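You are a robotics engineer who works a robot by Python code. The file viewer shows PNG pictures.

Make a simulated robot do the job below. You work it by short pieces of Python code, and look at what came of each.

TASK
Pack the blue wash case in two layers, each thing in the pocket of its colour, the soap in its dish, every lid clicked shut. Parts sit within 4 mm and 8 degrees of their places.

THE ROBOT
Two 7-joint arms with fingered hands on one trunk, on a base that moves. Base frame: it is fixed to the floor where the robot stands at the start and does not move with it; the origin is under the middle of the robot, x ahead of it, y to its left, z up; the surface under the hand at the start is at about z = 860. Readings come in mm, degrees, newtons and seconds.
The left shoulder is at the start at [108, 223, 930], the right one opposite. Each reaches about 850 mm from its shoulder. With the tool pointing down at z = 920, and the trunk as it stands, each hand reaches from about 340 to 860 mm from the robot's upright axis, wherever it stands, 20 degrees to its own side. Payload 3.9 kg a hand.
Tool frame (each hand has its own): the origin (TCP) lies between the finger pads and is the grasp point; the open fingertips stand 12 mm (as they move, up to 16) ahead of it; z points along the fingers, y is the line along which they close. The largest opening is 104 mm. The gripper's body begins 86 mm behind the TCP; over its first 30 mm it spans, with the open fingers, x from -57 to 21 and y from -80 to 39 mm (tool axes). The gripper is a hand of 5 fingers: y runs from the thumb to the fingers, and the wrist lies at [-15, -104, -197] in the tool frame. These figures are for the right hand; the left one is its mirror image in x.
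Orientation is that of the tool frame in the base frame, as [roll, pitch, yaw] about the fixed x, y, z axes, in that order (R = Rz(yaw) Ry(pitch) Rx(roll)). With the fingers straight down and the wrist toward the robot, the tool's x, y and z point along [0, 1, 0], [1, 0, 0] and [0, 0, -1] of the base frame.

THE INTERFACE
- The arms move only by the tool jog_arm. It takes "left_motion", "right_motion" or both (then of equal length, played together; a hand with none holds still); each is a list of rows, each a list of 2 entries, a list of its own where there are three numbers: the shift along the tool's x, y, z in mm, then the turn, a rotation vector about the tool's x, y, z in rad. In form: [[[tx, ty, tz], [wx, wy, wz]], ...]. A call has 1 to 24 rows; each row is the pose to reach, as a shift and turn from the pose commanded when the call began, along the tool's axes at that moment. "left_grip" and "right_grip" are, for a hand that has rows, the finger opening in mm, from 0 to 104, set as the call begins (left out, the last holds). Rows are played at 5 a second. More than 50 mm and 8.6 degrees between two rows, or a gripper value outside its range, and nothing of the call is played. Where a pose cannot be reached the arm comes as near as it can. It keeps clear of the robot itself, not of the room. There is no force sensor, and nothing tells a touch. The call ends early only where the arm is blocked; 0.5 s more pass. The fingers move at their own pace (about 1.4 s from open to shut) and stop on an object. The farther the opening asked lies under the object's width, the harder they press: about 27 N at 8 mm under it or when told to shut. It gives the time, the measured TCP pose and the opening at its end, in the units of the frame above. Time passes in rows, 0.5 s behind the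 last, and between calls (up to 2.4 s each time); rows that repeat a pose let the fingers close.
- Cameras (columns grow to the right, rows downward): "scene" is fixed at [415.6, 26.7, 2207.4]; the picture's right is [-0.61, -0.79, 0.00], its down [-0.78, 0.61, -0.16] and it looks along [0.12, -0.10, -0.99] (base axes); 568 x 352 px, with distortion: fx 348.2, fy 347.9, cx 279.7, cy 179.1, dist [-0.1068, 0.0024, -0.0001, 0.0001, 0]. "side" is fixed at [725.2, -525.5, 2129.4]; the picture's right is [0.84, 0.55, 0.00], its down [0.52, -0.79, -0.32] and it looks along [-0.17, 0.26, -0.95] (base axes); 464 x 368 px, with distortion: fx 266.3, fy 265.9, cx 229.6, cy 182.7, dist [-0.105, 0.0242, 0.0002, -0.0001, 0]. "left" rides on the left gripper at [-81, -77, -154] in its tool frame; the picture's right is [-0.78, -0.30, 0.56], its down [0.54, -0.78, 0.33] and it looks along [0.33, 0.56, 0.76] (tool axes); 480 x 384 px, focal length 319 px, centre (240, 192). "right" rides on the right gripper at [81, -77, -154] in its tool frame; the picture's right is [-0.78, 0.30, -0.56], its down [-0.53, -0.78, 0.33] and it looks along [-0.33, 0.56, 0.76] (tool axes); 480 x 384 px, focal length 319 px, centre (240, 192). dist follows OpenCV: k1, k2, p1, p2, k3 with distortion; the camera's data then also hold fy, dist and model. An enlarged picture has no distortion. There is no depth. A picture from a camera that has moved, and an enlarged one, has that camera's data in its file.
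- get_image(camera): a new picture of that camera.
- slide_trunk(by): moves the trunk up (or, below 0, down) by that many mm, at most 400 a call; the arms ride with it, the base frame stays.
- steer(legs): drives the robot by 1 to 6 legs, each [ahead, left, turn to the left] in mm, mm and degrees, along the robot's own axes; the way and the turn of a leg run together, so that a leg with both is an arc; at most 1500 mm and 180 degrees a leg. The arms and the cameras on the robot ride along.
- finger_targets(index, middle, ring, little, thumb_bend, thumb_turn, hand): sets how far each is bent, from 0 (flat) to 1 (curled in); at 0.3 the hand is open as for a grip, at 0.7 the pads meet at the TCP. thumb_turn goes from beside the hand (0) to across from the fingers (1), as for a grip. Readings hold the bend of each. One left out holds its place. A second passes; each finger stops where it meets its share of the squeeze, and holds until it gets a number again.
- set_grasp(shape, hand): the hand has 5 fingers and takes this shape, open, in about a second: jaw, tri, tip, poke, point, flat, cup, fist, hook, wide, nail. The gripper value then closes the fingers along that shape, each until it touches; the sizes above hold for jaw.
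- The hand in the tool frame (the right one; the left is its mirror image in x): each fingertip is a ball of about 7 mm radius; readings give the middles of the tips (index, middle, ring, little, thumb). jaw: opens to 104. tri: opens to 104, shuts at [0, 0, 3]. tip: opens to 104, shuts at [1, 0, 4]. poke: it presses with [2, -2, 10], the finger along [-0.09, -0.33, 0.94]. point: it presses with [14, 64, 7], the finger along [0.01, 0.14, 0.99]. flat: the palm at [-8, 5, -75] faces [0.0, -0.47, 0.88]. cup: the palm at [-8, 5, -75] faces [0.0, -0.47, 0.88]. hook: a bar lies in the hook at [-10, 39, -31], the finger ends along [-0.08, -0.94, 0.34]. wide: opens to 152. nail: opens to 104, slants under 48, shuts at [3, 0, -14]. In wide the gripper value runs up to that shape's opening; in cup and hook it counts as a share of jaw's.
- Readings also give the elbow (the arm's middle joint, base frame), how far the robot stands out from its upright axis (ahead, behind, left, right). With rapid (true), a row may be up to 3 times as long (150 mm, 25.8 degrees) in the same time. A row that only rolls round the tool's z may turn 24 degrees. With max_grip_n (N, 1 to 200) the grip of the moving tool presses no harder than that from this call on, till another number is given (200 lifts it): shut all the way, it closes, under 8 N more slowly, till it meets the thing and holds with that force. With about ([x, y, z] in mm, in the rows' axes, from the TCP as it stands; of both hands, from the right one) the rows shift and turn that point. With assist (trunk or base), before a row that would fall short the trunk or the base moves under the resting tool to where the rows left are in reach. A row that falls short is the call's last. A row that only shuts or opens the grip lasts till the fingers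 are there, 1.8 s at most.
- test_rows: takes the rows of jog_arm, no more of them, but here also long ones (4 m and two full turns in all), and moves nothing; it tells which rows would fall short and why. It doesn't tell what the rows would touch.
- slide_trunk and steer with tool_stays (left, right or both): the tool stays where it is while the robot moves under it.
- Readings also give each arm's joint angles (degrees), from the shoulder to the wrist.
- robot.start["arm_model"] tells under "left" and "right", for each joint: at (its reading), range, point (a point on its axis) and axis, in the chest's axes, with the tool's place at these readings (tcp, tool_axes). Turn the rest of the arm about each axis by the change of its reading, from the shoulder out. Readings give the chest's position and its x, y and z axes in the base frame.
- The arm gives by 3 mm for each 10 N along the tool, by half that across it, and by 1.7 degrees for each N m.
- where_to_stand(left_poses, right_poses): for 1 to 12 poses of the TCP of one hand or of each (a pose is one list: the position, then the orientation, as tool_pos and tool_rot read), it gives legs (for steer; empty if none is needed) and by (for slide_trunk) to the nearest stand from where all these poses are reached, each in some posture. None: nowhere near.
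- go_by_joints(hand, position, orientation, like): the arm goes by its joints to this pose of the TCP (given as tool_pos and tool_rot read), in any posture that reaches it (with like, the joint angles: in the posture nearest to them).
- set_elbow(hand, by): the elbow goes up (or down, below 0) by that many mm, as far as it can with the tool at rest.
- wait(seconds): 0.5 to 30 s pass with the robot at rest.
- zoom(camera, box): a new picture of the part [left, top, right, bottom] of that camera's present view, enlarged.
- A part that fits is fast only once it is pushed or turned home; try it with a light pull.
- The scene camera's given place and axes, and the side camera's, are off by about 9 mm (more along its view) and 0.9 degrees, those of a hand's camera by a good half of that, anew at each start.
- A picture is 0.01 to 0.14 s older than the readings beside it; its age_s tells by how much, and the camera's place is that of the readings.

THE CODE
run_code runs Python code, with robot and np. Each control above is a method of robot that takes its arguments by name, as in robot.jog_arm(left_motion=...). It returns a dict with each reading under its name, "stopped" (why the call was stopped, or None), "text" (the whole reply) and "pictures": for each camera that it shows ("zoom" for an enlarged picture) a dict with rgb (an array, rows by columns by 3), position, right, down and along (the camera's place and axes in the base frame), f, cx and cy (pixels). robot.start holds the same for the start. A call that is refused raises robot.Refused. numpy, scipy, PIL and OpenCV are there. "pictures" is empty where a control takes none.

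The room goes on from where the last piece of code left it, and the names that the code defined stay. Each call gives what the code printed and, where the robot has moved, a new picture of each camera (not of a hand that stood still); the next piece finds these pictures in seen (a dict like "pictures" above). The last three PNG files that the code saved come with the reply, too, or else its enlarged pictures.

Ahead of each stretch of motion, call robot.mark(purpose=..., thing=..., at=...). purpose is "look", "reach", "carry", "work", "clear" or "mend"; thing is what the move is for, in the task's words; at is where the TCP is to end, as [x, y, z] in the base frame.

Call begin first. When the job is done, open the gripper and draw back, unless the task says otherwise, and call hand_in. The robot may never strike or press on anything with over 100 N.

Request:
begin()

```text
The code runs in /workdir/runs/start0.
clock: 0.0
left_tool_pos: [548.9, 182.2, 1147.3]
left_tool_rot: [-179.9, 0.0, 90.1]
left_gripper_width: 103.2
left_shape: jaw
left_bend: [0.3, 0.3, 0.3, 0.3, 0.3, 0.97]
left_fingertips: [[-5.4, 57.7, 3.1], [10.7, 58.8, 3.9], [27.2, 58.8, -0.2], [43.0, 56.5, -19.9], [-0.3, -58.7, 1.5]]
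left_joint angles: [146.5, 28.6, -62.7, 72.2, 80.4, -115.3, 41.4]
left_elbow: [344.0, 362.4, 1111.3]
right_tool_pos: [441.2, -244.4, 1180.5]
right_tool_rot: [-179.8, 0.0, 90.0]
right_gripper_width: 103.7
right_shape: jaw
right_bend: [0.3, 0.3, 0.3, 0.3, 0.3, 0.97]
right_fingertips: [[5.5, 58.4, 3.2], [-10.9, 59.1, 4.4], [-28.2, 59.9, 0.1], [-44.3, 56.6, -19.7], [0.0, -59.2, 2.3]]
right_joint angles: [167.1, 42.4, -79.7, 81.3, -78.0, 115.3, -137.1]
right_elbow: [246.2, -429.8, 1144.0]
trunk travel left (down, up): [-75.0, 316.0]
robot x, y, heading: [0.8, 0.7, 0.2]
stands out: [624.0, 452.0, 443.0, 502.0]
chest position: [72.1, 0.8, 943.3]
chest axes: [[0.9375, 0.0001, -0.348], [0.0, 1.0, 0.0004], [0.348, -0.0003, 0.9375]]
at 0 s; pictures: scene, right, left, side
```

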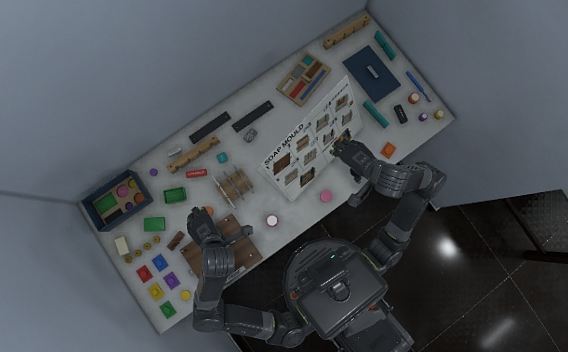

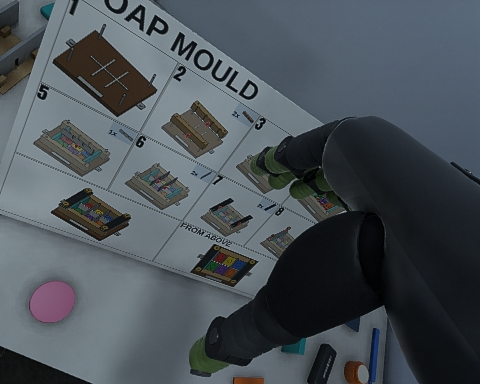

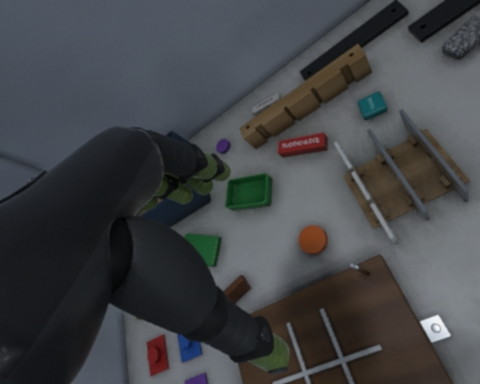

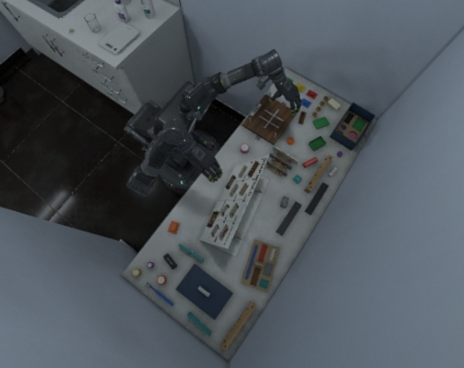

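```python
from PIL import Image
import cv2, json
print(robot.start.keys())
for k,v in robot.start.items():
    if k not in('pictures','text'): print(k, v)
for c,p in robot.start['pictures'].items():
    print(c,{k:v for k,v in p.items() if k!='rgb'})
z=robot.zoom(camera='scene',box=[70,150,190,250])
print({k:v for k,v in z['pictures']['zoom'].items() if k!='rgb'}, z['pictures']['zoom']['rgb'].shape)
z=robot.zoom(camera='scene',box=[260,10,380,110])
z=robot.zoom(camera='scene',box=[340,20,460,160])
```

```text
dict_keys(['stopped', 'text', 'clock', 'left_tool_pos', 'left_tool_rot', 'left_gripper_width', 'left_shape', 'left_bend', 'left_fingertips', 'left_joint angles', 'left_elbow', 'right_tool_pos', 'right_tool_rot', 'right_gripper_width', 'right_shape', 'right_bend', 'right_fingertips', 'right_joint angles', 'right_elbow', 'trunk travel left (down, up)', 'robot x, y, heading', 'stands out', 'chest position', 'chest axes', 'pictures', 'arm_model'])
stopped None
clock 0.0
left_tool_pos [548.9, 182.2, 1147.3]
left_tool_rot [-179.9, 0.0, 90.1]
left_gripper_width 103.2
left_shape jaw
left_bend [0.3, 0.3, 0.3, 0.3, 0.3, 0.97]
left_fingertips [[-5.4, 57.7, 3.1], [10.7, 58.8, 3.9], [27.2, 58.8, -0.2], [43.0, 56.5, -19.9], [-0.3, -58.7, 1.5]]
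left_joint angles [146.5, 28.6, -62.7, 72.2, 80.4, -115.3, 41.4]
left_elbow [344.0, 362.4, 1111.3]
right_tool_pos [441.2, -244.4, 1180.5]
right_tool_rot [-179.8, 0.0, 90.0]
right_gripper_width 103.7
right_shape jaw
right_bend [0.3, 0.3, 0.3, 0.3, 0.3, 0.97]
right_fingertips [[5.5, 58.4, 3.2], [-10.9, 59.1, 4.4], [-28.2, 59.9, 0.1], [-44.3, 56.6, -19.7], [0.0, -59.2, 2.3]]
right_joint angles [167.1, 42.4, -79.7, 81.3, -78.0, 115.3, -137.1]
right_elbow [246.2, -429.8, 1144.0]
trunk travel left (down, up) [-75.0, 316.0]
robot x, y, heading [0.8, 0.7, 0.2]
stands out [624.0, 452.0, 443.0, 502.0]
chest position [72.1, 0.8, 943.3]
chest axes [[0.9375, 0.0001, -0.348], [0.0, 1.0, 0.0004], [0.348, -0.0003, 0.9375]]
arm_model {'left': {'at': [146.47, 28.58, -62.67, 72.19, 80.45, -115.34, 41.37], 'range': [[-66.0, 170.0], [-23.0, 147.0], [-147.0, 147.0], [2.0, 144.0], [-164.0, 164.0], [-115.0, 115.0], [-172.0, 172.0]], 'point': [[37.3, 153.9, -0.1], [37.3, 223.4, -0.1], [84.8, 270.4, 71.9], [192.5, 364.6, 252.2], [203.2, 320.8, 340.2], [204.2, 198.2, 505.3], [250.5, 198.2, 475.6]], 'axis': [[-0.0001, -1.0, 0.0003], [-0.8351, 0.0003, 0.55], [-0.483, -0.4786, -0.7332], [0.8627, -0.4034, -0.305], [-0.0051, 0.5961, -0.8029], [-0.3555, -0.7515, -0.5557], [-0.8425, 0.0002, 0.5387]], 'slides': [False, False, False, False, False, False, False], 'tcp': [370.9, 183.1, 356.8], 'tool_axes': [[-0.0006, 1.0, -0.0014], [0.9372, 0.0011, 0.3487], [0.3487, -0.0011, -0.9372]]}, 'right': {'at': [167.15, 42.4, -79.67, 81.28, -78.0, 115.32, -137.07], 'range': [[-66.0, 170.0], [-23.0, 147.0], [-147.0, 147.0], [2.0, 144.0], [-164.0, 164.0], [-115.0, 115.0], [-172.0, 172.0]], 'point': [[37.2, -153.2, 0.0], [37.2, -222.7, 0.0], [53.2, -289.0, 70.9], [89.8, -429.0, 249.9], [92.7, -384.9, 338.2], [91.8, -258.2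, 500.2], [138.2, -258.2, 470.6]], 'axis': [[-0.0001, -1.0, 0.0003], [0.9756, -0.0002, -0.2197], [0.1622, -0.6741, 0.7206], [-0.9863, -0.1322, 0.0983], [-0.0041, 0.6161, 0.7876], [-0.3662, 0.732, -0.5745], [0.8429, -0.0006, -0.5381]], 'slides': [False, False, False, False, False, False, False], 'tcp': [258.6, -243.4, 351.9], 'tool_axes': [[0.0003, 1.0, -0.0006], [0.937, -0.0001, 0.3494], [0.3494, -0.0007, -0.937]]}}
scene {'position': array([ 415.6,   26.7, 2207.4]), 'right': array([-0.6131, -0.79  ,  0.    ]), 'down': array([-0.7802,  0.6056, -0.1566]), 'along': array([ 0.1237, -0.096 , -0.9877]), 'f': 348.2, 'cx': 279.7, 'cy': 179.1, 'fy': 347.9, 'dist': array([-1.068e-01,  2.400e-03, -1.000e-04,  1.000e-04,  0.000e+00]), 'model': 'radial', 'age_s': 0.043}
right {'position': array([ 363.1, -162. , 1334.4]), 'right': array([ 0.2961, -0.7756,  0.5576]), 'down': array([-0.777 , -0.5352, -0.3317]), 'along': array([ 0.5556, -0.335 , -0.761 ]), 'f': 318.9, 'cx': 240.0, 'cy': 192.0, 'age_s': 0.02}
left {'position': array([ 469.7,   99.8, 1300.6]), 'right': array([-0.2968, -0.7767, -0.5555]), 'down': array([-0.7786,  0.5336, -0.3302]), 'along': array([ 0.5529,  0.3345, -0.7632]), 'f': 318.9, 'cx': 240.0, 'cy': 192.0, 'age_s': 0.016}
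side {'position': array([ 725.2, -525.5, 2129.4]), 'right': array([0.8361, 0.5486, 0.    ]), 'down': array([ 0.5206, -0.7934, -0.3155]), 'along': array([-0.1731,  0.2638, -0.9489]), 'f': 266.3, 'cx': 229.6, 'cy': 182.7, 'fy': 265.9, 'dist': array([-1.05e-01,  2.42e-02,  2.00e-04, -1.00e-04,  0.00e+00]), 'model': 'radial', 'age_s': 0.025}
{'position': array([ 415.6,   26.7, 2207.4]), 'right': array([-0.6131, -0.79  ,  0.    ]), 'down': array([-0.7802,  0.6056, -0.1566]), 'along': array([ 0.1237, -0.096 , -0.9877]), 'f': 1164.9, 'cx': 803.4, 'cy': 101.8, 'age_s': 0.043} (351, 568, 3)
at 0 s; pictures: 002_zoom.png, 003_zoom.png, 004_zoom.png
```

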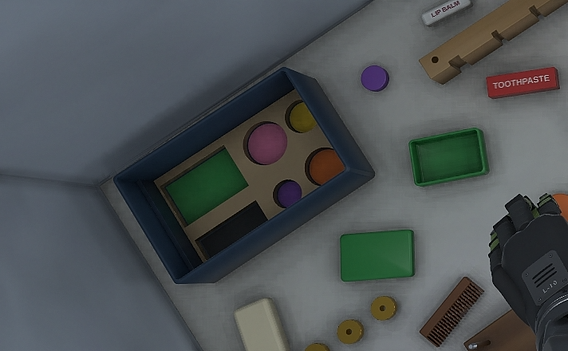

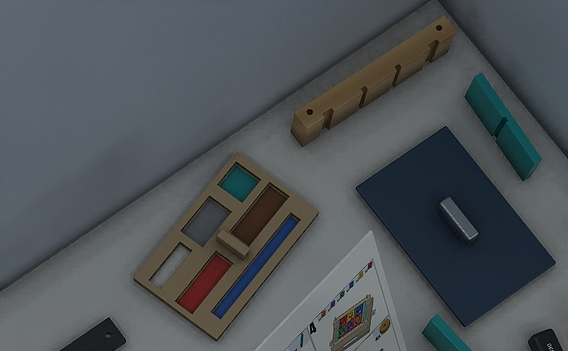

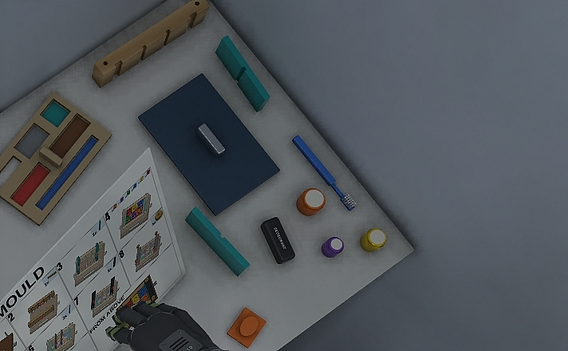

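```python
z=robot.zoom(camera='scene',box=[100,200,220,340])
z=robot.zoom(camera='scene',box=[140,90,280,200])
z=robot.zoom(camera='scene',box=[190,160,350,260])
```

```text
at 0 s; pictures: 005_zoom.png, 006_zoom.png, 007_zoom.png
```

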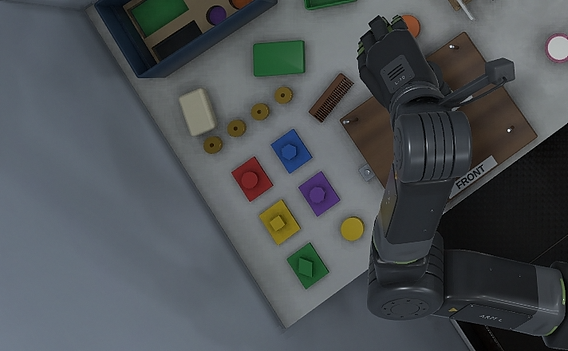

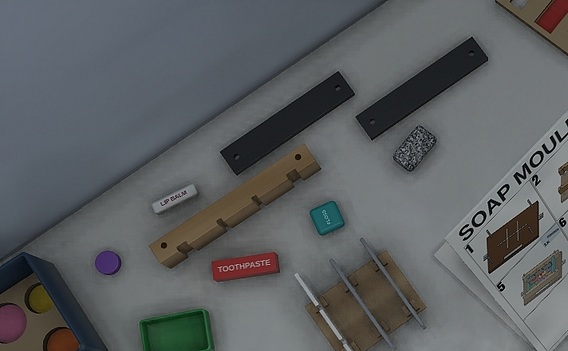

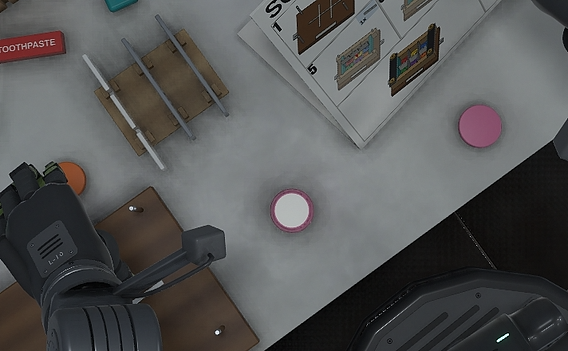

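```python
z=robot.zoom(camera='side',box=[290,75,385,165])
z=robot.zoom(camera='side',box=[115,215,225,320])
z=robot.zoom(camera='side',box=[230,130,350,230])
```

```text
at 0 s; pictures: 008_zoom.png, 009_zoom.png, 010_zoom.png
```

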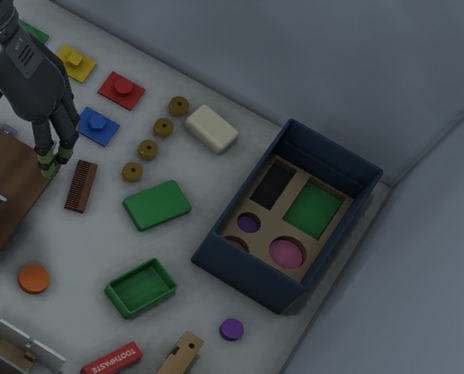

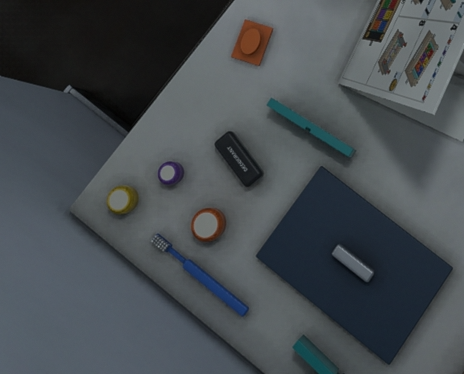

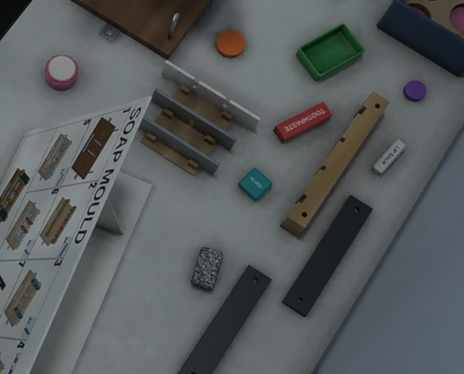

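```python
import os
from scipy.spatial.transform import Rotation as Rot
from scipy.optimize import least_squares
print(os.getcwd())
def camR(p): return np.array([p['right'],p['down'],p['along']],float)
def proj(p,X):
    X=np.atleast_2d(np.array(X,float)); c=(X-p['position'])@camR(p).T
    x=c[:,0]/c[:,2]; y=c[:,1]/c[:,2]
    if 'dist' in p and p['dist'] is not None:
        k1,k2,p1,p2,k3=p['dist']; r2=x*x+y*y; s=1+k1*r2+k2*r2**2+k3*r2**3
        x,y=x*s+2*p1*x*y+p2*(r2+2*x*x), y*s+p1*(r2+2*y*y)+2*p2*x*y
    return np.stack([p['f']*x+p['cx'],p.get('fy',p['f'])*y+p['cy']],1)
def ray(p,uv):
    u,v=uv
    if 'dist' in p and p['dist'] is not None:
        K=np.array([[p['f'],0,p['cx']],[0,p.get('fy',p['f']),p['cy']],[0,0,1]])
        x,y=cv2.undistortPoints(np.array([[[u,v]]],float),K,np.array(p['dist']))[0,0]
    else: x=(u-p['cx'])/p['f']; y=(v-p['cy'])/p.get('fy',p['f'])
    d=np.array([x,y,1.])@camR(p); return d/np.linalg.norm(d)
def onz(p,uv,z):
    d=ray(p,uv); t=(z-p['position'][2])/d[2]; return p['position']+t*d
def tri(obs):
    A=np.zeros((3,3));b=np.zeros(3)
    for p,uv in obs:
        d=ray(p,uv);M=np.eye(3)-np.outer(d,d);A+=M;b+=M@p['position']
    X=np.linalg.solve(A,b)
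    return X,[float(np.linalg.norm(np.cross(X-p['position'],ray(p,uv)))) for p,uv in obs]
def zm(cam,box): return robot.zoom(camera=cam,box=[float(b) for b in box])['pictures']['zoom']
def save(a,name): Image.fromarray(np.clip(a,0,255).astype(np.uint8)).save(name)
def mosaic(cam,x0,y0,x1,y1,S=6):
    p0=robot.start['pictures'][cam]; H,W=p0['rgb'].shape[:2]
    w=W/6.;h=H/6.; tiles=[]
    nx=int(np.ceil((x1-x0)/(w*0.8))); ny=int(np.ceil((y1-y0)/(h*0.8)))
    for i in range(nx):
        for j in range(ny):
            cx=x0+(i+.5)*(x1-x0)/nx; cy=y0+(j+.5)*(y1-y0)/ny
            P=onz(p0,(cx,cy),860)
            if not(150<P[0]<1050 and -1000<P[1]<1000): continue
            tiles.append(zm(cam,[max(0,cx-w/2),max(0,cy-h/2),min(W,cx+w/2),min(H,cy+h/2)]))
    return tiles
import time;t=time.time()
T0={'scene':mosaic('scene',70,5,465,340),'side':mosaic('side',115,60,385,365)}
print({k:len(v) for k,v in T0.items()},time.time()-t)
for k in T0: print([ (round(t['f']),t['rgb'].shape) for t in T0[k]][:6])
def virt(tiles):
    # one big pinhole picture
    f=max(t['f'] for t in tiles)
    lo=np.min([[-t['cx']/t['f'],-t['cy']/t['f']] for t in tiles],0); hi=np.max([[(t['rgb'].shape[1]-t['cx'])/t['f'],(t['rgb'].shape[0]-t['cy'])/t['f']] for t in tiles],0)
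    W,H=((hi-lo)*f).astype(int); cx,cy=-lo*f
    acc=np.zeros((H,W,3),np.float32); wt=np.zeros((H,W),np.float32)
    for t in tiles:
        s=f/t['f']; M=np.array([[s,0,cx-s*t['cx']],[0,s,cy-s*t['cy']]])
        h,w=t['rgb'].shape[:2]
        ww=np.minimum(np.minimum(np.arange(w),np.arange(w)[::-1])[None,:],np.minimum(np.arange(h),np.arange(h)[::-1])[:,None]).astype(np.float32)**3
        im=cv2.warpAffine(t['rgb'].astype(np.float32),M,(int(W),int(H)),flags=cv2.INTER_CUBIC); w2=cv2.warpAffine(ww,M,(int(W),int(H)))
        acc+=im*w2[...,None]; wt+=w2
    o={k:tiles[0][k] for k in('position','right','down','along')}
    o.update(f=f,cx=cx,cy=cy,rgb=np.clip(acc/np.maximum(wt,1e-6)[...,None],0,255).astype(np.uint8)); return o
V0={k:virt(v) for k,v in T0.items()}
def ortho(p,x0,x1,y0,y1,z,s=1.0,gain=1.0,grid=50):
    # picture: up=+x, left=+y ; s px per mm
    H=int((x1-x0)*s);W=int((y1-y0)*s)
    xs=x1-np.arange(H)/s; ys=y1-np.arange(W)/s
    X=np.stack([np.repeat(xs,W),np.tile(ys,H),np.full(H*W,z)],1)
    uv=proj(p,X).reshape(H,W,2).astype(np.float32)
    im=cv2.remap(p['rgb'],uv[...,0],uv[...,1],cv2.INTER_CUBIC)
    im=np.clip(im*gain,0,255).astype(np.uint8).copy()
    if grid:
        for x in np.arange(np.ceil(x0/grid)*grid,x1+.1,grid):
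            r=int(round((x1-x)*s)); cv2.line(im,(0,r),(8,r),(255,255,0),1); cv2.putText(im,str(int(x)),(10,r+4),0,0.4,(255,255,0),1)
            for y in np.arange(np.ceil(y0/grid)*grid,y1+.1,grid):
                c=int(round((y1-y)*s)); cv2.drawMarker(im,(c,r),(255,255,0),cv2.MARKER_CROSS,5,1)
        for y in np.arange(np.ceil(y0/grid)*grid,y1+.1,grid):
            c=int(round((y1-y)*s)); cv2.putText(im,str(int(y)),(c-12,12),0,0.4,(255,255,0),1)
    return im
for k in V0:
    print(V0[k]['rgb'].shape)
    save(ortho(V0[k],200,1000,-900,900,860,0.9,1.5,100),'o_%s.png'%k)
```

```text
/workdir/runs/start0
{'scene': 31, 'side': 25} 24.48516821861267
[(1892, (351, 568, 3)), (1867, (351, 568, 3)), (1831, (351, 568, 3)), (1730, (351, 568, 3)), (2003, (351, 568, 3)), (2009, (351, 568, 3))]
[(1526, (374, 464, 3)), (1503, (374, 464, 3)), (1453, (374, 464, 3)), (1447, (374, 464, 3)), (1566, (374, 464, 3)), (1579, (374, 464, 3))]
(2213, 2723, 3)
(2037, 1870, 3)
at 0 s; pictures: o_scene.png, o_side.png
```

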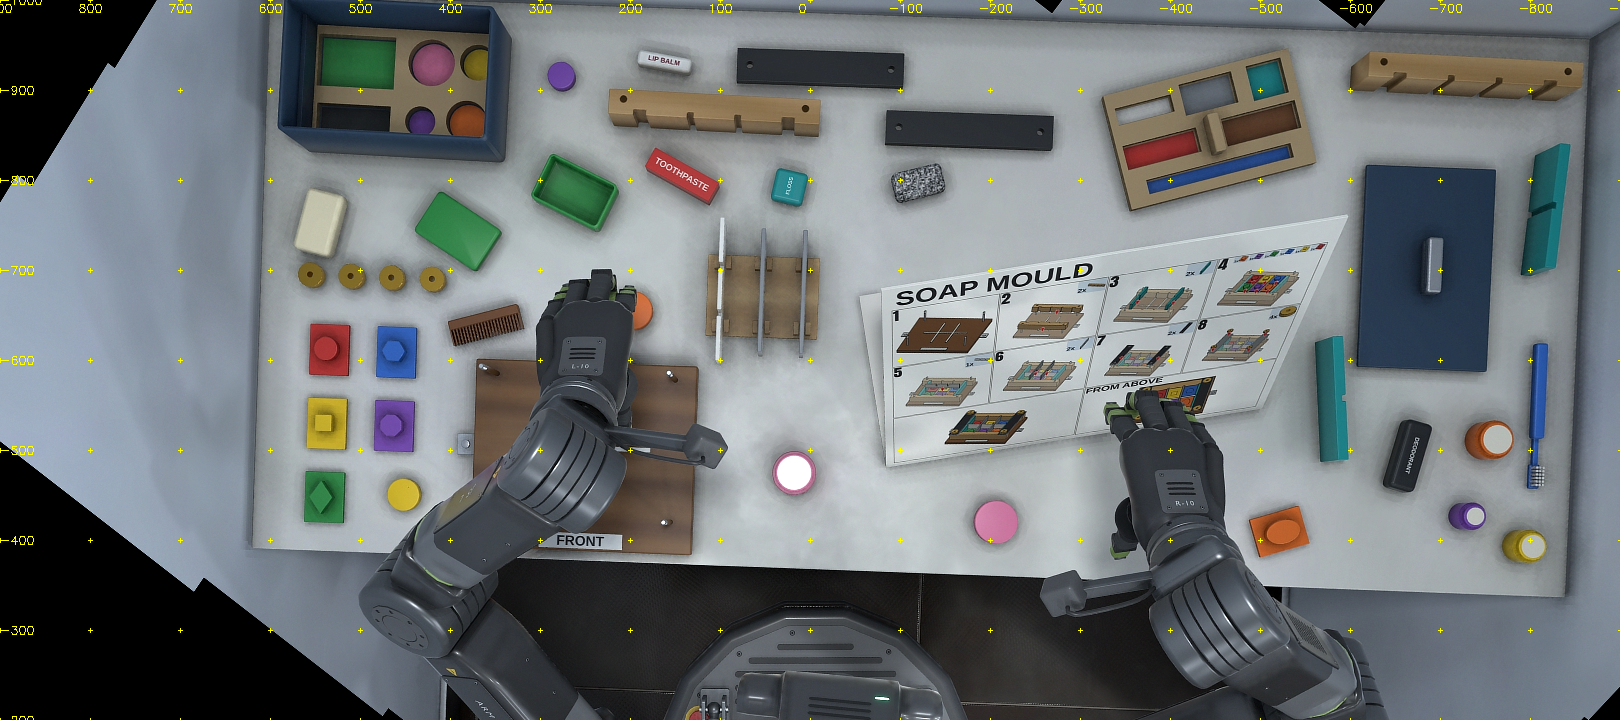

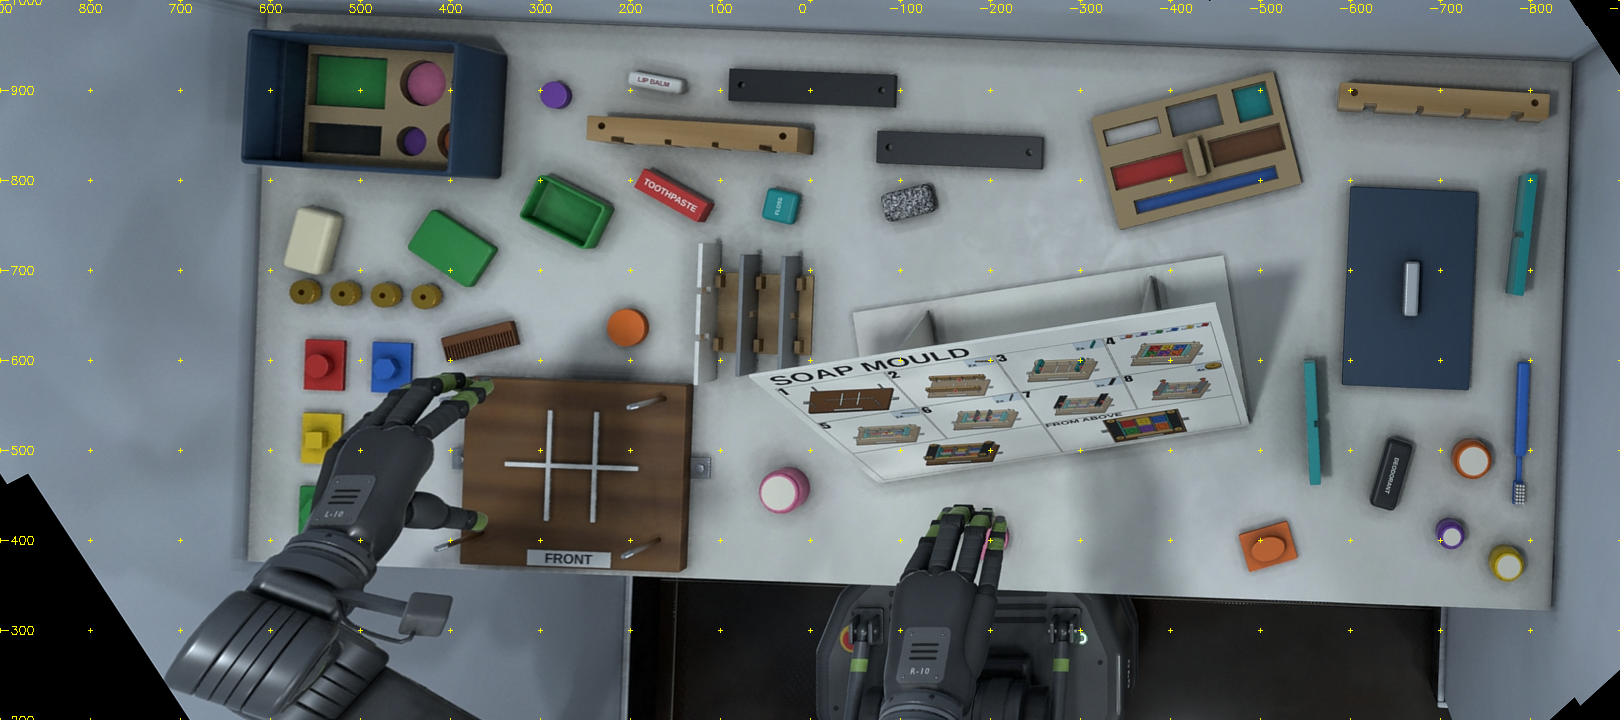

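```python
def hmosaic(cam,n=3,box=(0,0,480,384)):
    x0,y0,x1,y1=box; tiles=[]
    w=(x1-x0)/n;h=(y1-y0)/n
    for i in range(n):
        for j in range(n):
            tiles.append(zm(cam,[max(0,x0+i*w-4),max(0,y0+j*h-4),min(480,x0+(i+1)*w+4),min(384,y0+(j+1)*h+4)]))
    return virt(tiles)
V0['left']=hmosaic('left'); V0['right']=hmosaic('right')
save(V0['left']['rgb']*1.4,'h_left.png'); save(V0['right']['rgb']*1.4,'h_right.png')
a=np.zeros((740,1136+928,3))
a[:704,:1136]=cv2.resize(robot.start['pictures']['scene']['rgb'],None,fx=2,fy=2,interpolation=cv2.INTER_CUBIC)
a[:736,1136:]=cv2.resize(robot.start['pictures']['side']['rgb'],None,fx=2,fy=2,interpolation=cv2.INTER_CUBIC)
save(255*(a/255)**0.6,'room.png')
```

```text
at 0 s; pictures: h_left.png, h_right.png
```

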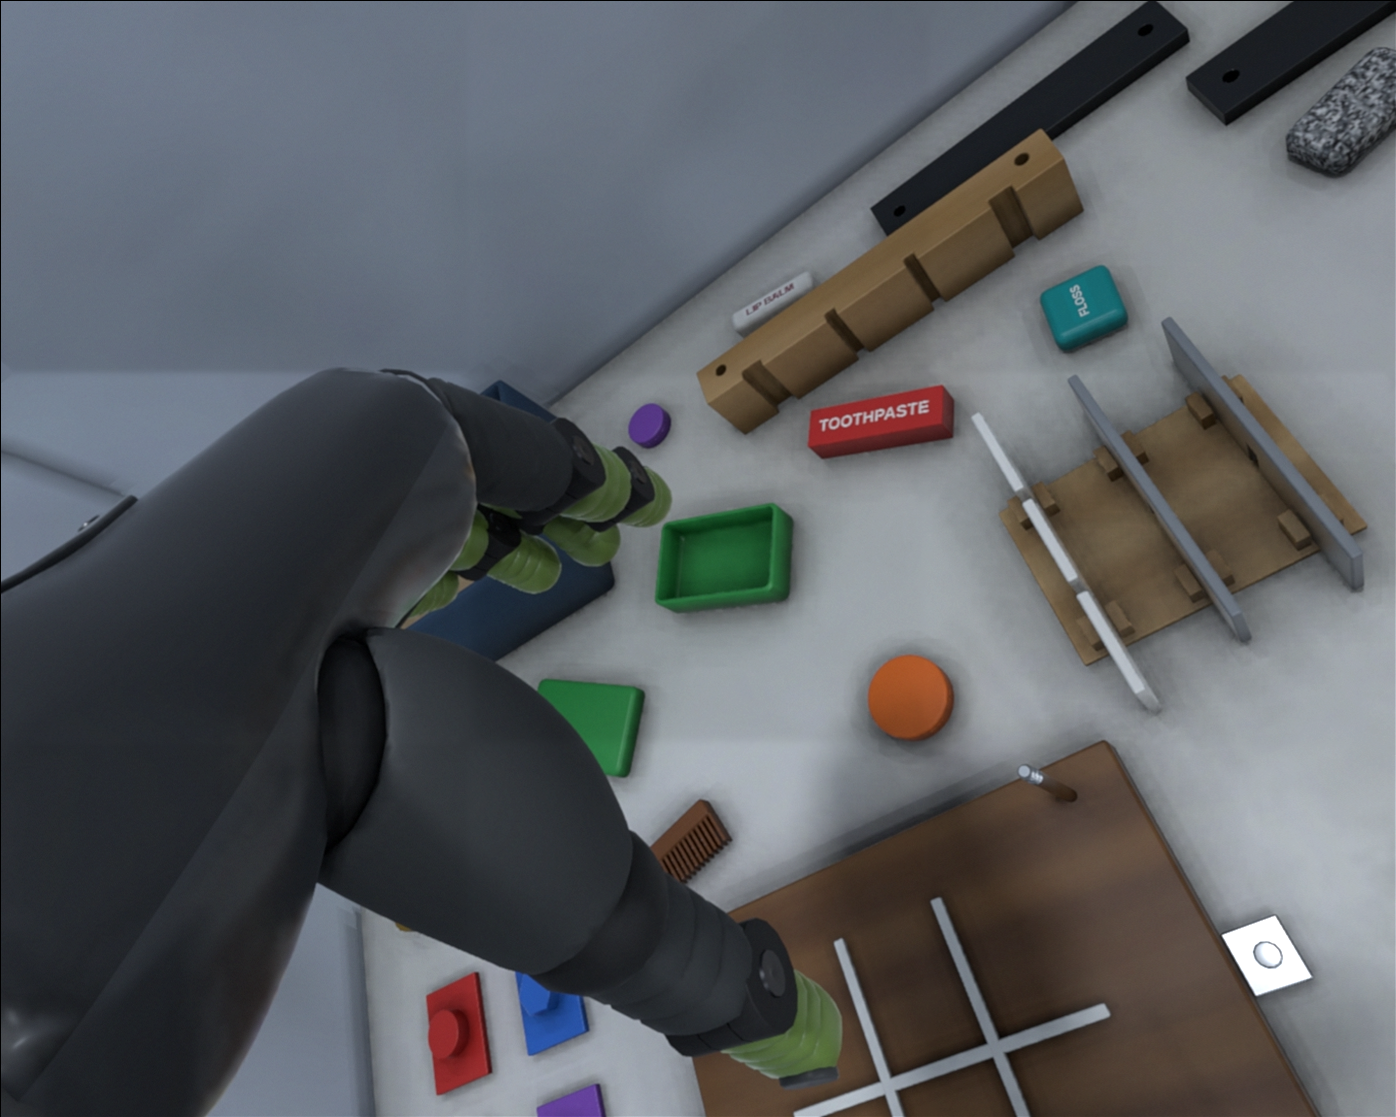

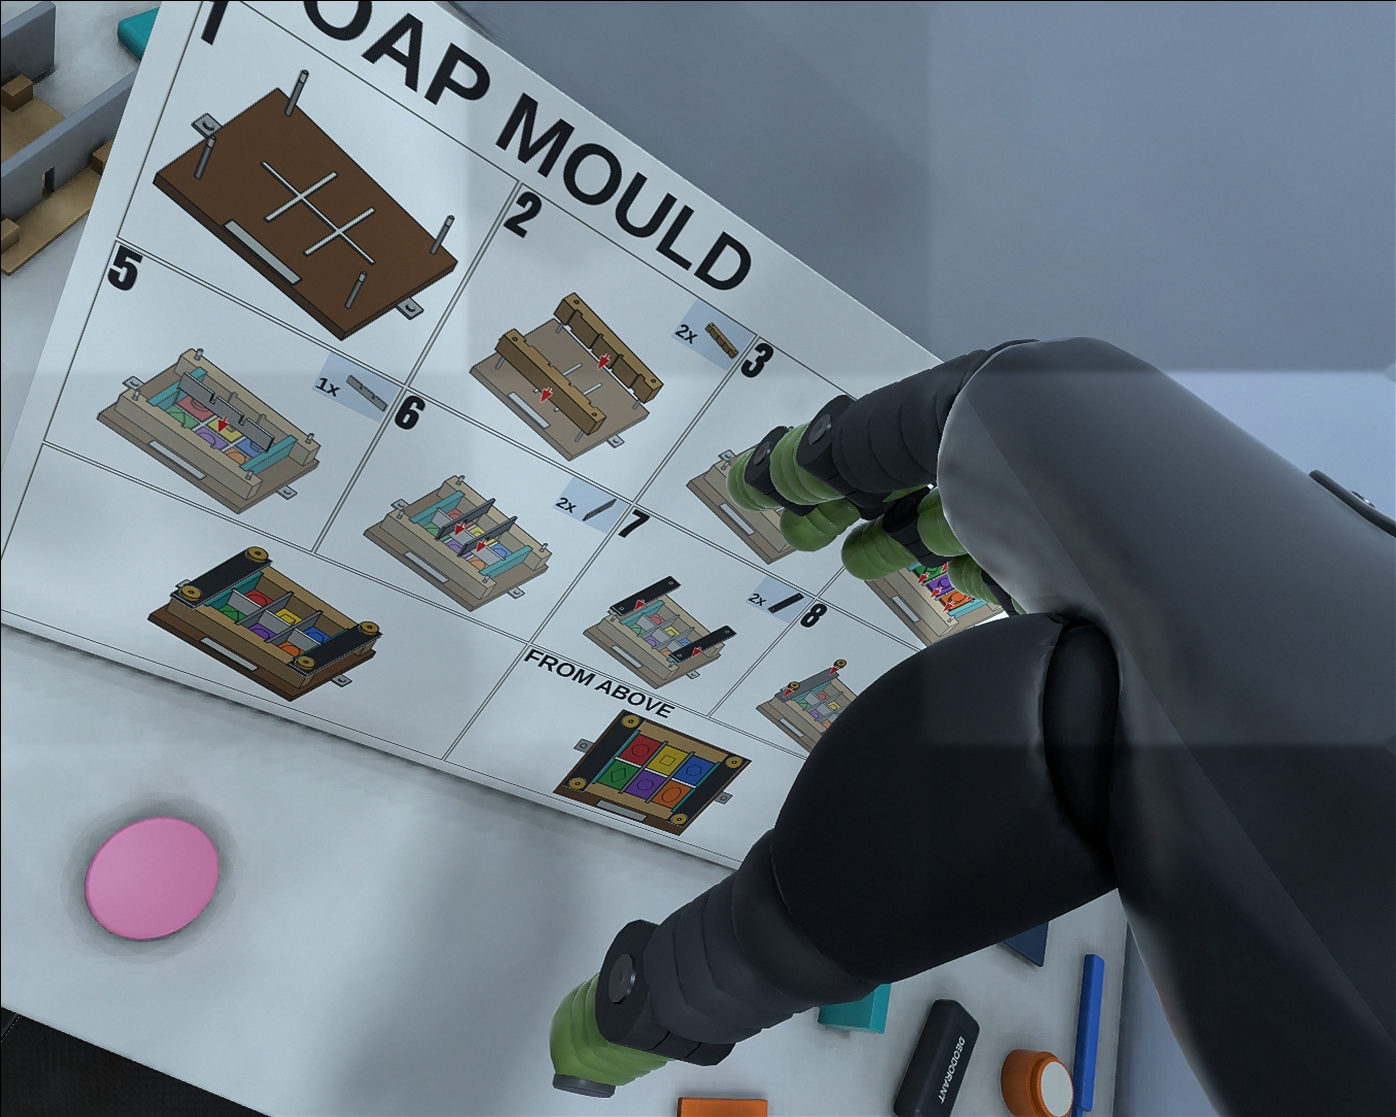

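View /workdir/runs/start0/room.png

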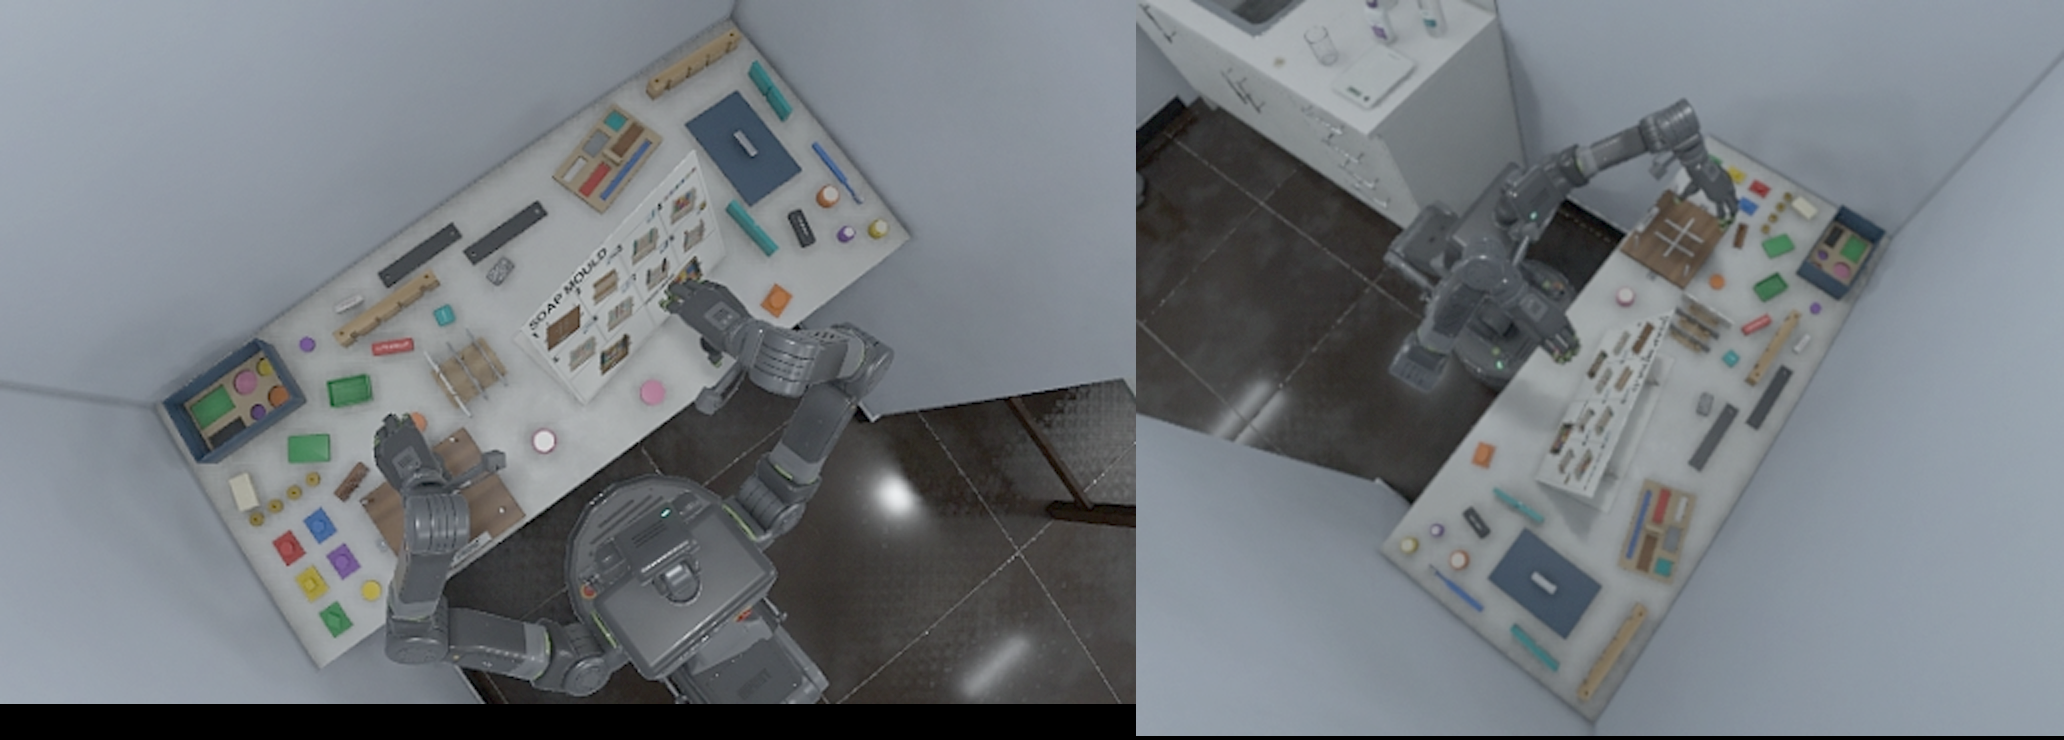

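```python
sift=cv2.SIFT_create(contrastThreshold=0.015,edgeThreshold=8)
def plane_view(p,O,ex,ey,W,H,s):
    u,v=np.meshgrid(np.arange(W),np.arange(H))
    X=O+u.reshape(-1,1)/s*ex+v.reshape(-1,1)/s*ey
    c=(X-p['position'])@camR(p).T
    uv=proj(p,X); uv[c[:,2]<20]=-1e4
    uv=uv.reshape(H,W,2).astype(np.float32)
    im=cv2.remap(p['rgb'],uv[...,0],uv[...,1],cv2.INTER_CUBIC)
    return im,uv
def feats(p,pl):
    im,uv=plane_view(p,*pl)
    g=cv2.cvtColor(im,cv2.COLOR_RGB2GRAY); m=cv2.erode((g>0).astype(np.uint8),np.ones((9,9)))
    g=np.clip(g*(150/max(1,np.percentile(g[g>0],80))),0,255).astype(np.uint8)
    k,d=sift.detectAndCompute(g,m)
    pts=np.array([x.pt for x in k])
    O,ex,ey,W,H,s=pl
    X=O+pts[:,:1]/s*ex+pts[:,1:]/s*ey
    return pts/s,proj(p,X),d,np.array([x.size for x in k])/s
def match(pa,pb,pl,maxd=70,maxsize=14):
    a=feats(pa,pl);b=feats(pb,pl)
    D=np.linalg.norm(a[2][:,None,:]-b[2][None],axis=2) if len(a[2])*len(b[2])<1e6 else np.sqrt(np.maximum(0,(a[2]**2).sum(1)[:,None]+(b[2]**2).sum(1)[None]-2*a[2]@b[2].T))
    G=np.linalg.norm(a[0][:,None]-b[0][None],axis=2); D=np.where(G<maxd,D,1e9)
    out=[]
    for i in range(len(D)):
        j=np.argsort(D[i])[:2]
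        if D[i,j[0]]<220 and D[i,j[0]]<0.7*D[i,j[1]] and D[:,j[0]].argmin()==i and a[3][i]<maxsize:
            out.append((a[1][i],b[1][j[0]]))
    return out
PLT=(np.array([1000.,650,870]),np.array([0,-1.,0]),np.array([-1.,0,0]),int(1520*1.3),int(660*1.3),1.3)
M={}
for a,b in [('scene','side'),('scene','left'),('side','left'),('scene','right'),('side','right')]:
    M[a,b]=match(V0[a],V0[b],PLT); print(a,b,len(M[a,b]))
# sheet plane
def o2w(c,r,z=860,s=0.9): return np.array([1000-r/s,900-c/s,z])
def pt(cam,c,r): return proj(V0[cam],o2w(c,r))[0]
cs=[]
for a,b in [((882,289),(750,375)),((1347,215),(1215,303)),((887,466),(879,482)),((1262,408),(1249,424))]:
    X,e=tri([(V0['scene'],pt('scene',*a)),(V0['side'],pt('side',*b))]); print(X.round(1),e); cs.append(X)
```

```text
scene side 106
scene left 63
side left 117
scene right 29
side right 36
[ 619.3  -60.5 1139.3] [5.6049026428627045, 5.604902642862609]
[ 682.  -464.7 1151. ] [5.193997597068198, 5.193997597068081]
[475.9 -85.5 893. ] [5.446541271922632, 5.446541271922634]
[ 539.1 -487.1  904. ] [3.914523383382923, 3.914523383382772]
at 0 s; pictures: none, as the robot has not moved
```

```python
ex=cs[1]-cs[0]; ex/=np.linalg.norm(ex); ey=cs[2]-cs[0]; ey-=ex*(ey@ex); ey/=np.linalg.norm(ey)
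PLS=(cs[0]-20*ex-20*ey,ex,ey,int(450*1.6),int(330*1.6),1.6)
MS={}
for a,b in [('scene','side'),('scene','right'),('side','right')]:
    MS[a,b]=match(V0[a],V0[b],PLS,60,10); print(a,b,len(MS[a,b]))
CAMS=['scene','side','left','right']
for c in CAMS: V0[c]['cam']=c
COR={c:np.zeros(6) for c in CAMS}
def cor(p,C=None):
    c=(COR if C is None else C)[p['cam']]; R=camR(p)
    R2=Rot.from_rotvec(c[3:]*np.pi/180).as_matrix().T@R
    q=dict(p); q['position']=p['position']+c[:3]@R; q['right'],q['down'],q['along']=R2; return q
PAIRS=[]  # (viewA,viewB,uvA,uvB)
for MM in (M,MS):
    for (a,b),m in MM.items():
        if m: PAIRS.append((V0[a],V0[b],np.array([x[0] for x in m]),np.array([x[1] for x in m])))
def rays(p,uv):
    d=np.c_[(uv[:,0]-p['cx'])/p['f'],(uv[:,1]-p['cy'])/p['f'],np.ones(len(uv))]@camR(p)
    return d/np.linalg.norm(d,axis=1,keepdims=True)
def epi(pa,pb,ua,ub):
    da=rays(pa,ua);db=rays(pb,ub);n=np.cross(da,db);n/=np.linalg.norm(n,axis=1,keepdims=True)
    return n@(pb['position']-pa['position'])
def tri2(pa,pb,ua,ub):
    da=rays(pa,ua);db=rays(pb,ub);w=pb['position']-pa['position']
    ab=(da*db).sum(1); ta=((da@w)-ab*(db@w))/(1-ab**2); tb=(ab*(da@w)-(db@w))/(1-ab**2)
    return (pa['position']+da*ta[:,None]+pb['position']+db*tb[:,None])/2
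SIG={'scene':[6,6,10,.55,.55,.55],'side':[6,6,10,.55,.55,.55],'left':[3,3,4,.32,.32,.32],'right':[3,3,4,.32,.32,.32]}
def res(x):
    C={c:x[6*i:6*i+6] for i,c in enumerate(CAMS)}
    r=[]
    for pa,pb,ua,ub in PAIRS:
        e=epi(cor(pa,C),cor(pb,C),ua,ub)/0.5
        r.append(np.sign(e)*np.sqrt(2*np.log1p(e*e/2)))
    for c in CAMS: r.append(C[c]/SIG[c])
    return np.concatenate(r)
s=least_squares(res,np.zeros(24))
for i,c in enumerate(CAMS): COR[c]=s.x[6*i:6*i+6]; print(c,COR[c].round(2))
for pa,pb,ua,ub in PAIRS:
    e=epi(cor(pa),cor(pb),ua,ub); print(pa['cam'],pb['cam'],len(e),np.median(abs(e)).round(2),(abs(e)<1).mean().round(2))
cov=np.linalg.inv(s.jac.T@s.jac); print(np.sqrt(np.diag(cov)).reshape(4,6).round(2))
for pa,pb,ua,ub in PAIRS[:3]:
    X=tri2(cor(pa),cor(pb),ua,ub); e=epi(cor(pa),cor(pb),ua,ub); X=X[abs(e)<1]
    print(np.sort(X[:,2]).round(0))
```

```text
scene side 197
scene right 213
side right 178
scene [ 4.66  5.48 14.98 -0.69 -0.27  0.06]
side [  3.25 -13.67  10.34   0.02   0.12  -0.06]
left [ 2.08 -2.56 -6.22 -0.   -0.34  0.12]
right [-0.3  -2.85  4.18 -0.57 -0.16 -0.12]
scene side 106 0.27 0.64
scene left 63 0.22 0.71
side left 117 0.11 0.72
scene right 29 1.02 0.48
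side right 36 23.49 0.14
scene side 197 0.15 0.9
scene right 213 0.12 0.93
side right 178 0.13 0.98
[[3.02 2.94 5.95 0.17 0.17 0.18]
 [3.15 3.51 6.43 0.17 0.17 0.19]
 [2.28 2.2  2.75 0.18 0.2  0.18]
 [2.15 2.17 2.55 0.19 0.17 0.17]]
[871. 876. 885. 888. 888. 888. 889. 893. 895. 895. 895. 895. 895. 895.
 895. 895. 895. 895. 895. 895. 895. 895. 895. 895. 895. 895. 895. 895.
 895. 895. 895. 895. 895. 895. 895. 895. 895. 895. 895. 895. 895. 895.
 895. 895. 896. 896. 896. 896. 896. 897. 897. 897. 897. 897. 897. 897.
 897. 897. 897. 898. 898. 898. 898. 898. 903. 903. 920. 923.]
[879. 879. 879. 880. 880. 884. 893. 894. 894. 894. 894. 894. 894. 894.
 894. 894. 894. 894. 894. 894. 894. 894. 894. 895. 895. 895. 895. 895.
 895. 896. 896. 896. 896. 896. 897. 897. 898. 898. 898. 898. 898. 917.
 920. 924. 990.]
[878. 878. 880. 883. 883. 884. 884. 893. 895. 895. 895. 895. 895. 895.
 895. 895. 895. 895. 895. 895. 895. 895. 895. 895. 895. 895. 895. 895.
 895. 895. 895. 895. 895. 895. 895. 895. 895. 895. 896. 896. 896. 896.
 897. 897. 897. 897. 897. 897. 897. 897. 897. 897. 897. 897. 897. 897.
 897. 897. 898. 898. 898. 898. 898. 898. 898. 898. 898. 898. 898. 898.
 898. 898. 898. 898. 898. 898. 898. 898. 898. 899. 899. 923. 923. 923.]
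at 0 s; pictures: none, as the robot has not moved
```

```python
def Rof(rot): return Rot.from_euler('xyz',rot,degrees=True).as_matrix()
def tips_w(rd,h): return np.array(rd[h+'_tool_pos'])+np.array(rd[h+'_fingertips'])@Rof(rd[h+'_tool_rot']).T
def crop(p,X,half,size=480,gain=1.5,gamma=0.8):
    # virtual crop around world point X; half in mm
    uv=proj(p,X)[0]; d=(np.array(X)-p['position'])@p['along']; hp=half*p['f']/d; s=size/(2*hp)
    Mx=np.array([[s,0,size/2-s*uv[0]],[0,s,size/2-s*uv[1]]])
    im=cv2.warpAffine(p['rgb'],Mx,(size,size),flags=cv2.INTER_CUBIC)
    q=dict(p); q['f']=p['f']*s; q['cx']=size/2+s*(p['cx']-uv[0]); q['cy']=size/2+s*(p['cy']-uv[1])
    if 'fy' in q: q['fy']=p['fy']*s
    q['rgb']=np.clip(255*(im/255.*gain)**gamma,0,255).astype(np.uint8); return q
def ball(q,X,r,col=(255,0,0)):
    uv=proj(q,X)[0]; d=(np.array(X)-q['position'])@q['along']
    cv2.circle(q['rgb'],(int(uv[0]*16),int(uv[1]*16)),int(16*r*q['f']/d),col,1,cv2.LINE_AA,4)
rows=[]
for h in('left','right'):
    T=tips_w(robot.start,h); row=[]
    for c in('scene','side',h):
        q=crop(cor(V0[c]),T.mean(0)*0.6+T[4]*0.4,85,600)
        for t_ in T: ball(q,t_,7)
        row.append(q['rgb'])
    rows.append(np.hstack(row))
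save(np.vstack(rows),'tips.png')
```

```text
at 0 s; pictures: tips.png
```

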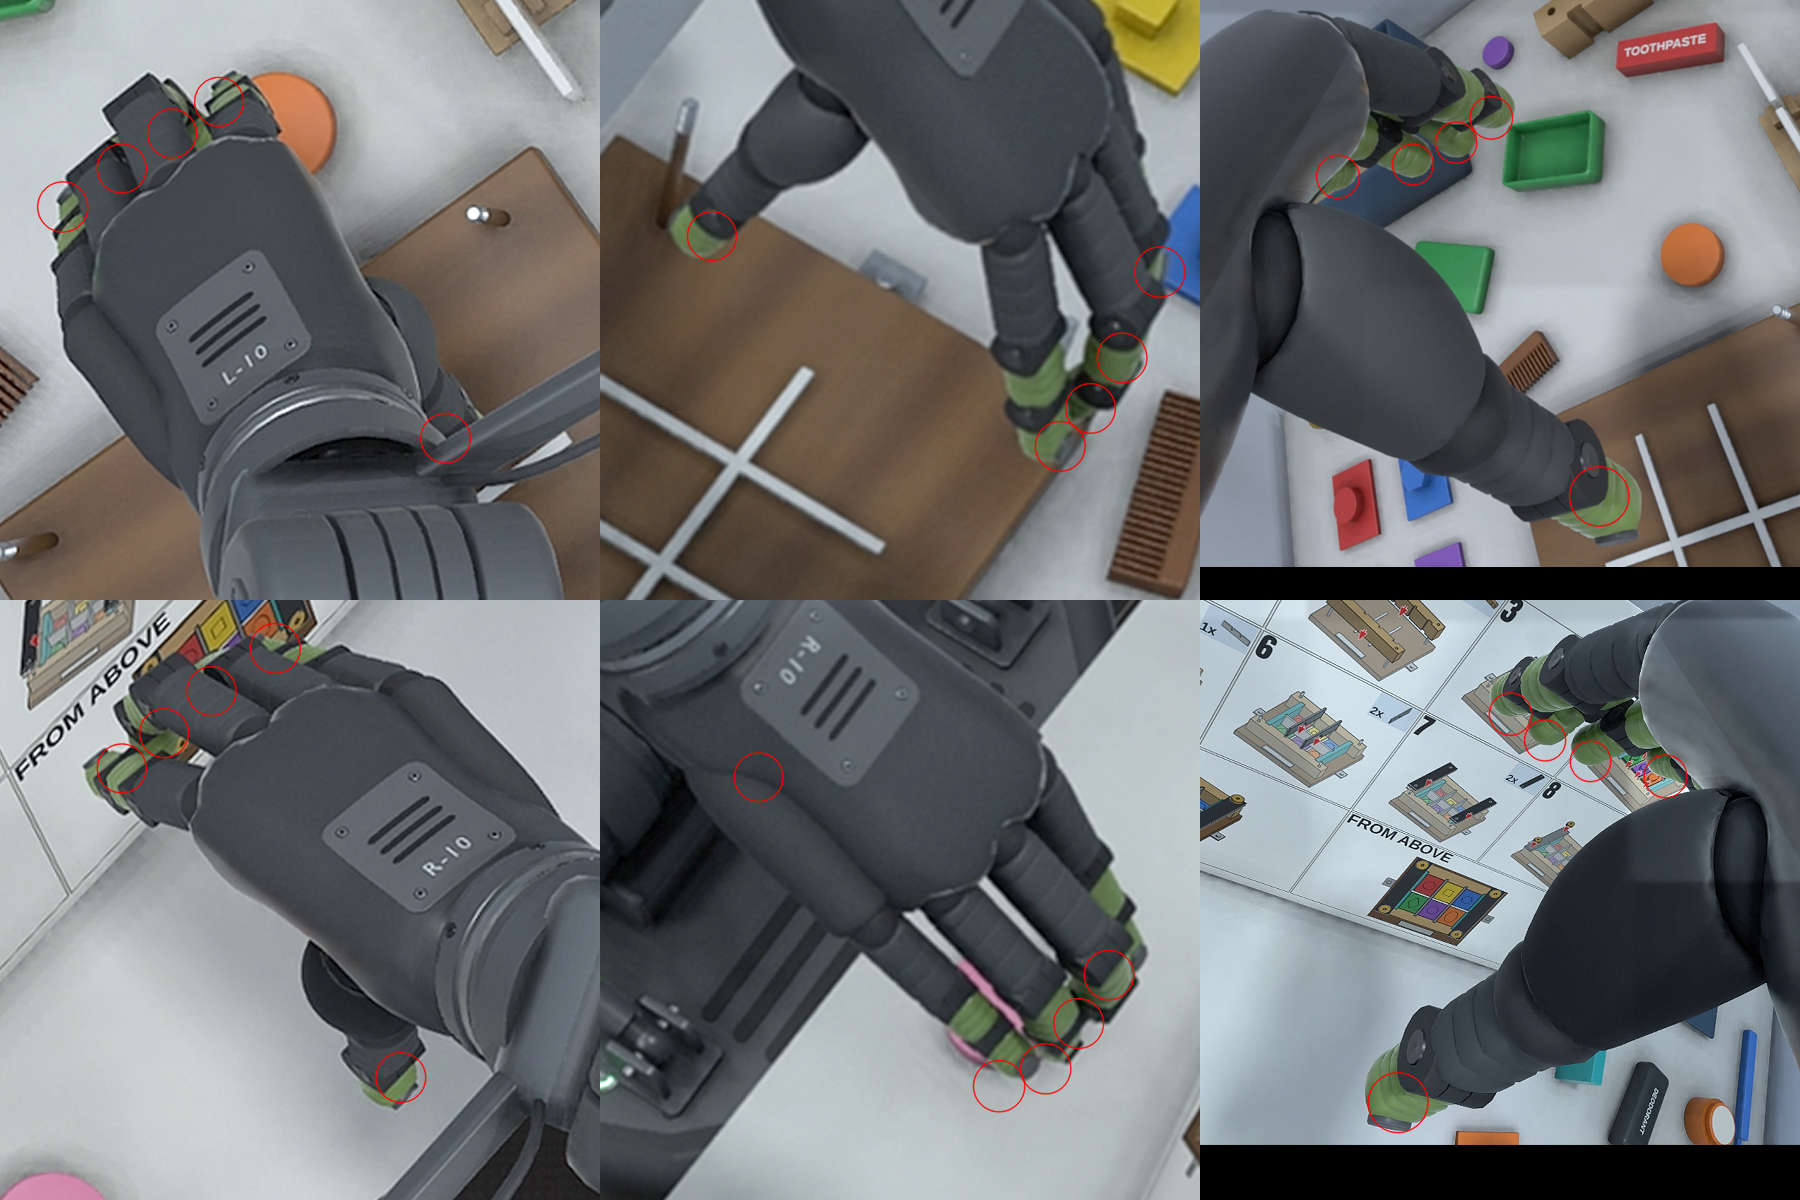

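```python
def tick(im,step=50):
    im=im.copy()
    for u in range(0,im.shape[1],step):
        cv2.line(im,(u,0),(u,6),(255,255,0),1)
        if u%100==0: cv2.putText(im,str(u),(u+2,16),0,0.4,(255,255,0),1)
    for v in range(0,im.shape[0],step):
        cv2.line(im,(0,v),(6,v),(255,255,0),1)
        if v%100==0: cv2.putText(im,str(v),(8,v+4),0,0.4,(255,255,0),1)
    return im
qs=[crop(cor(V0[c]),[880,470,900],170,900,1.9,0.8) for c in('scene','side')]
save(np.hstack([tick(q['rgb']) for q in qs]),'case.png')
```

```text
at 0 s; pictures: case.png
```

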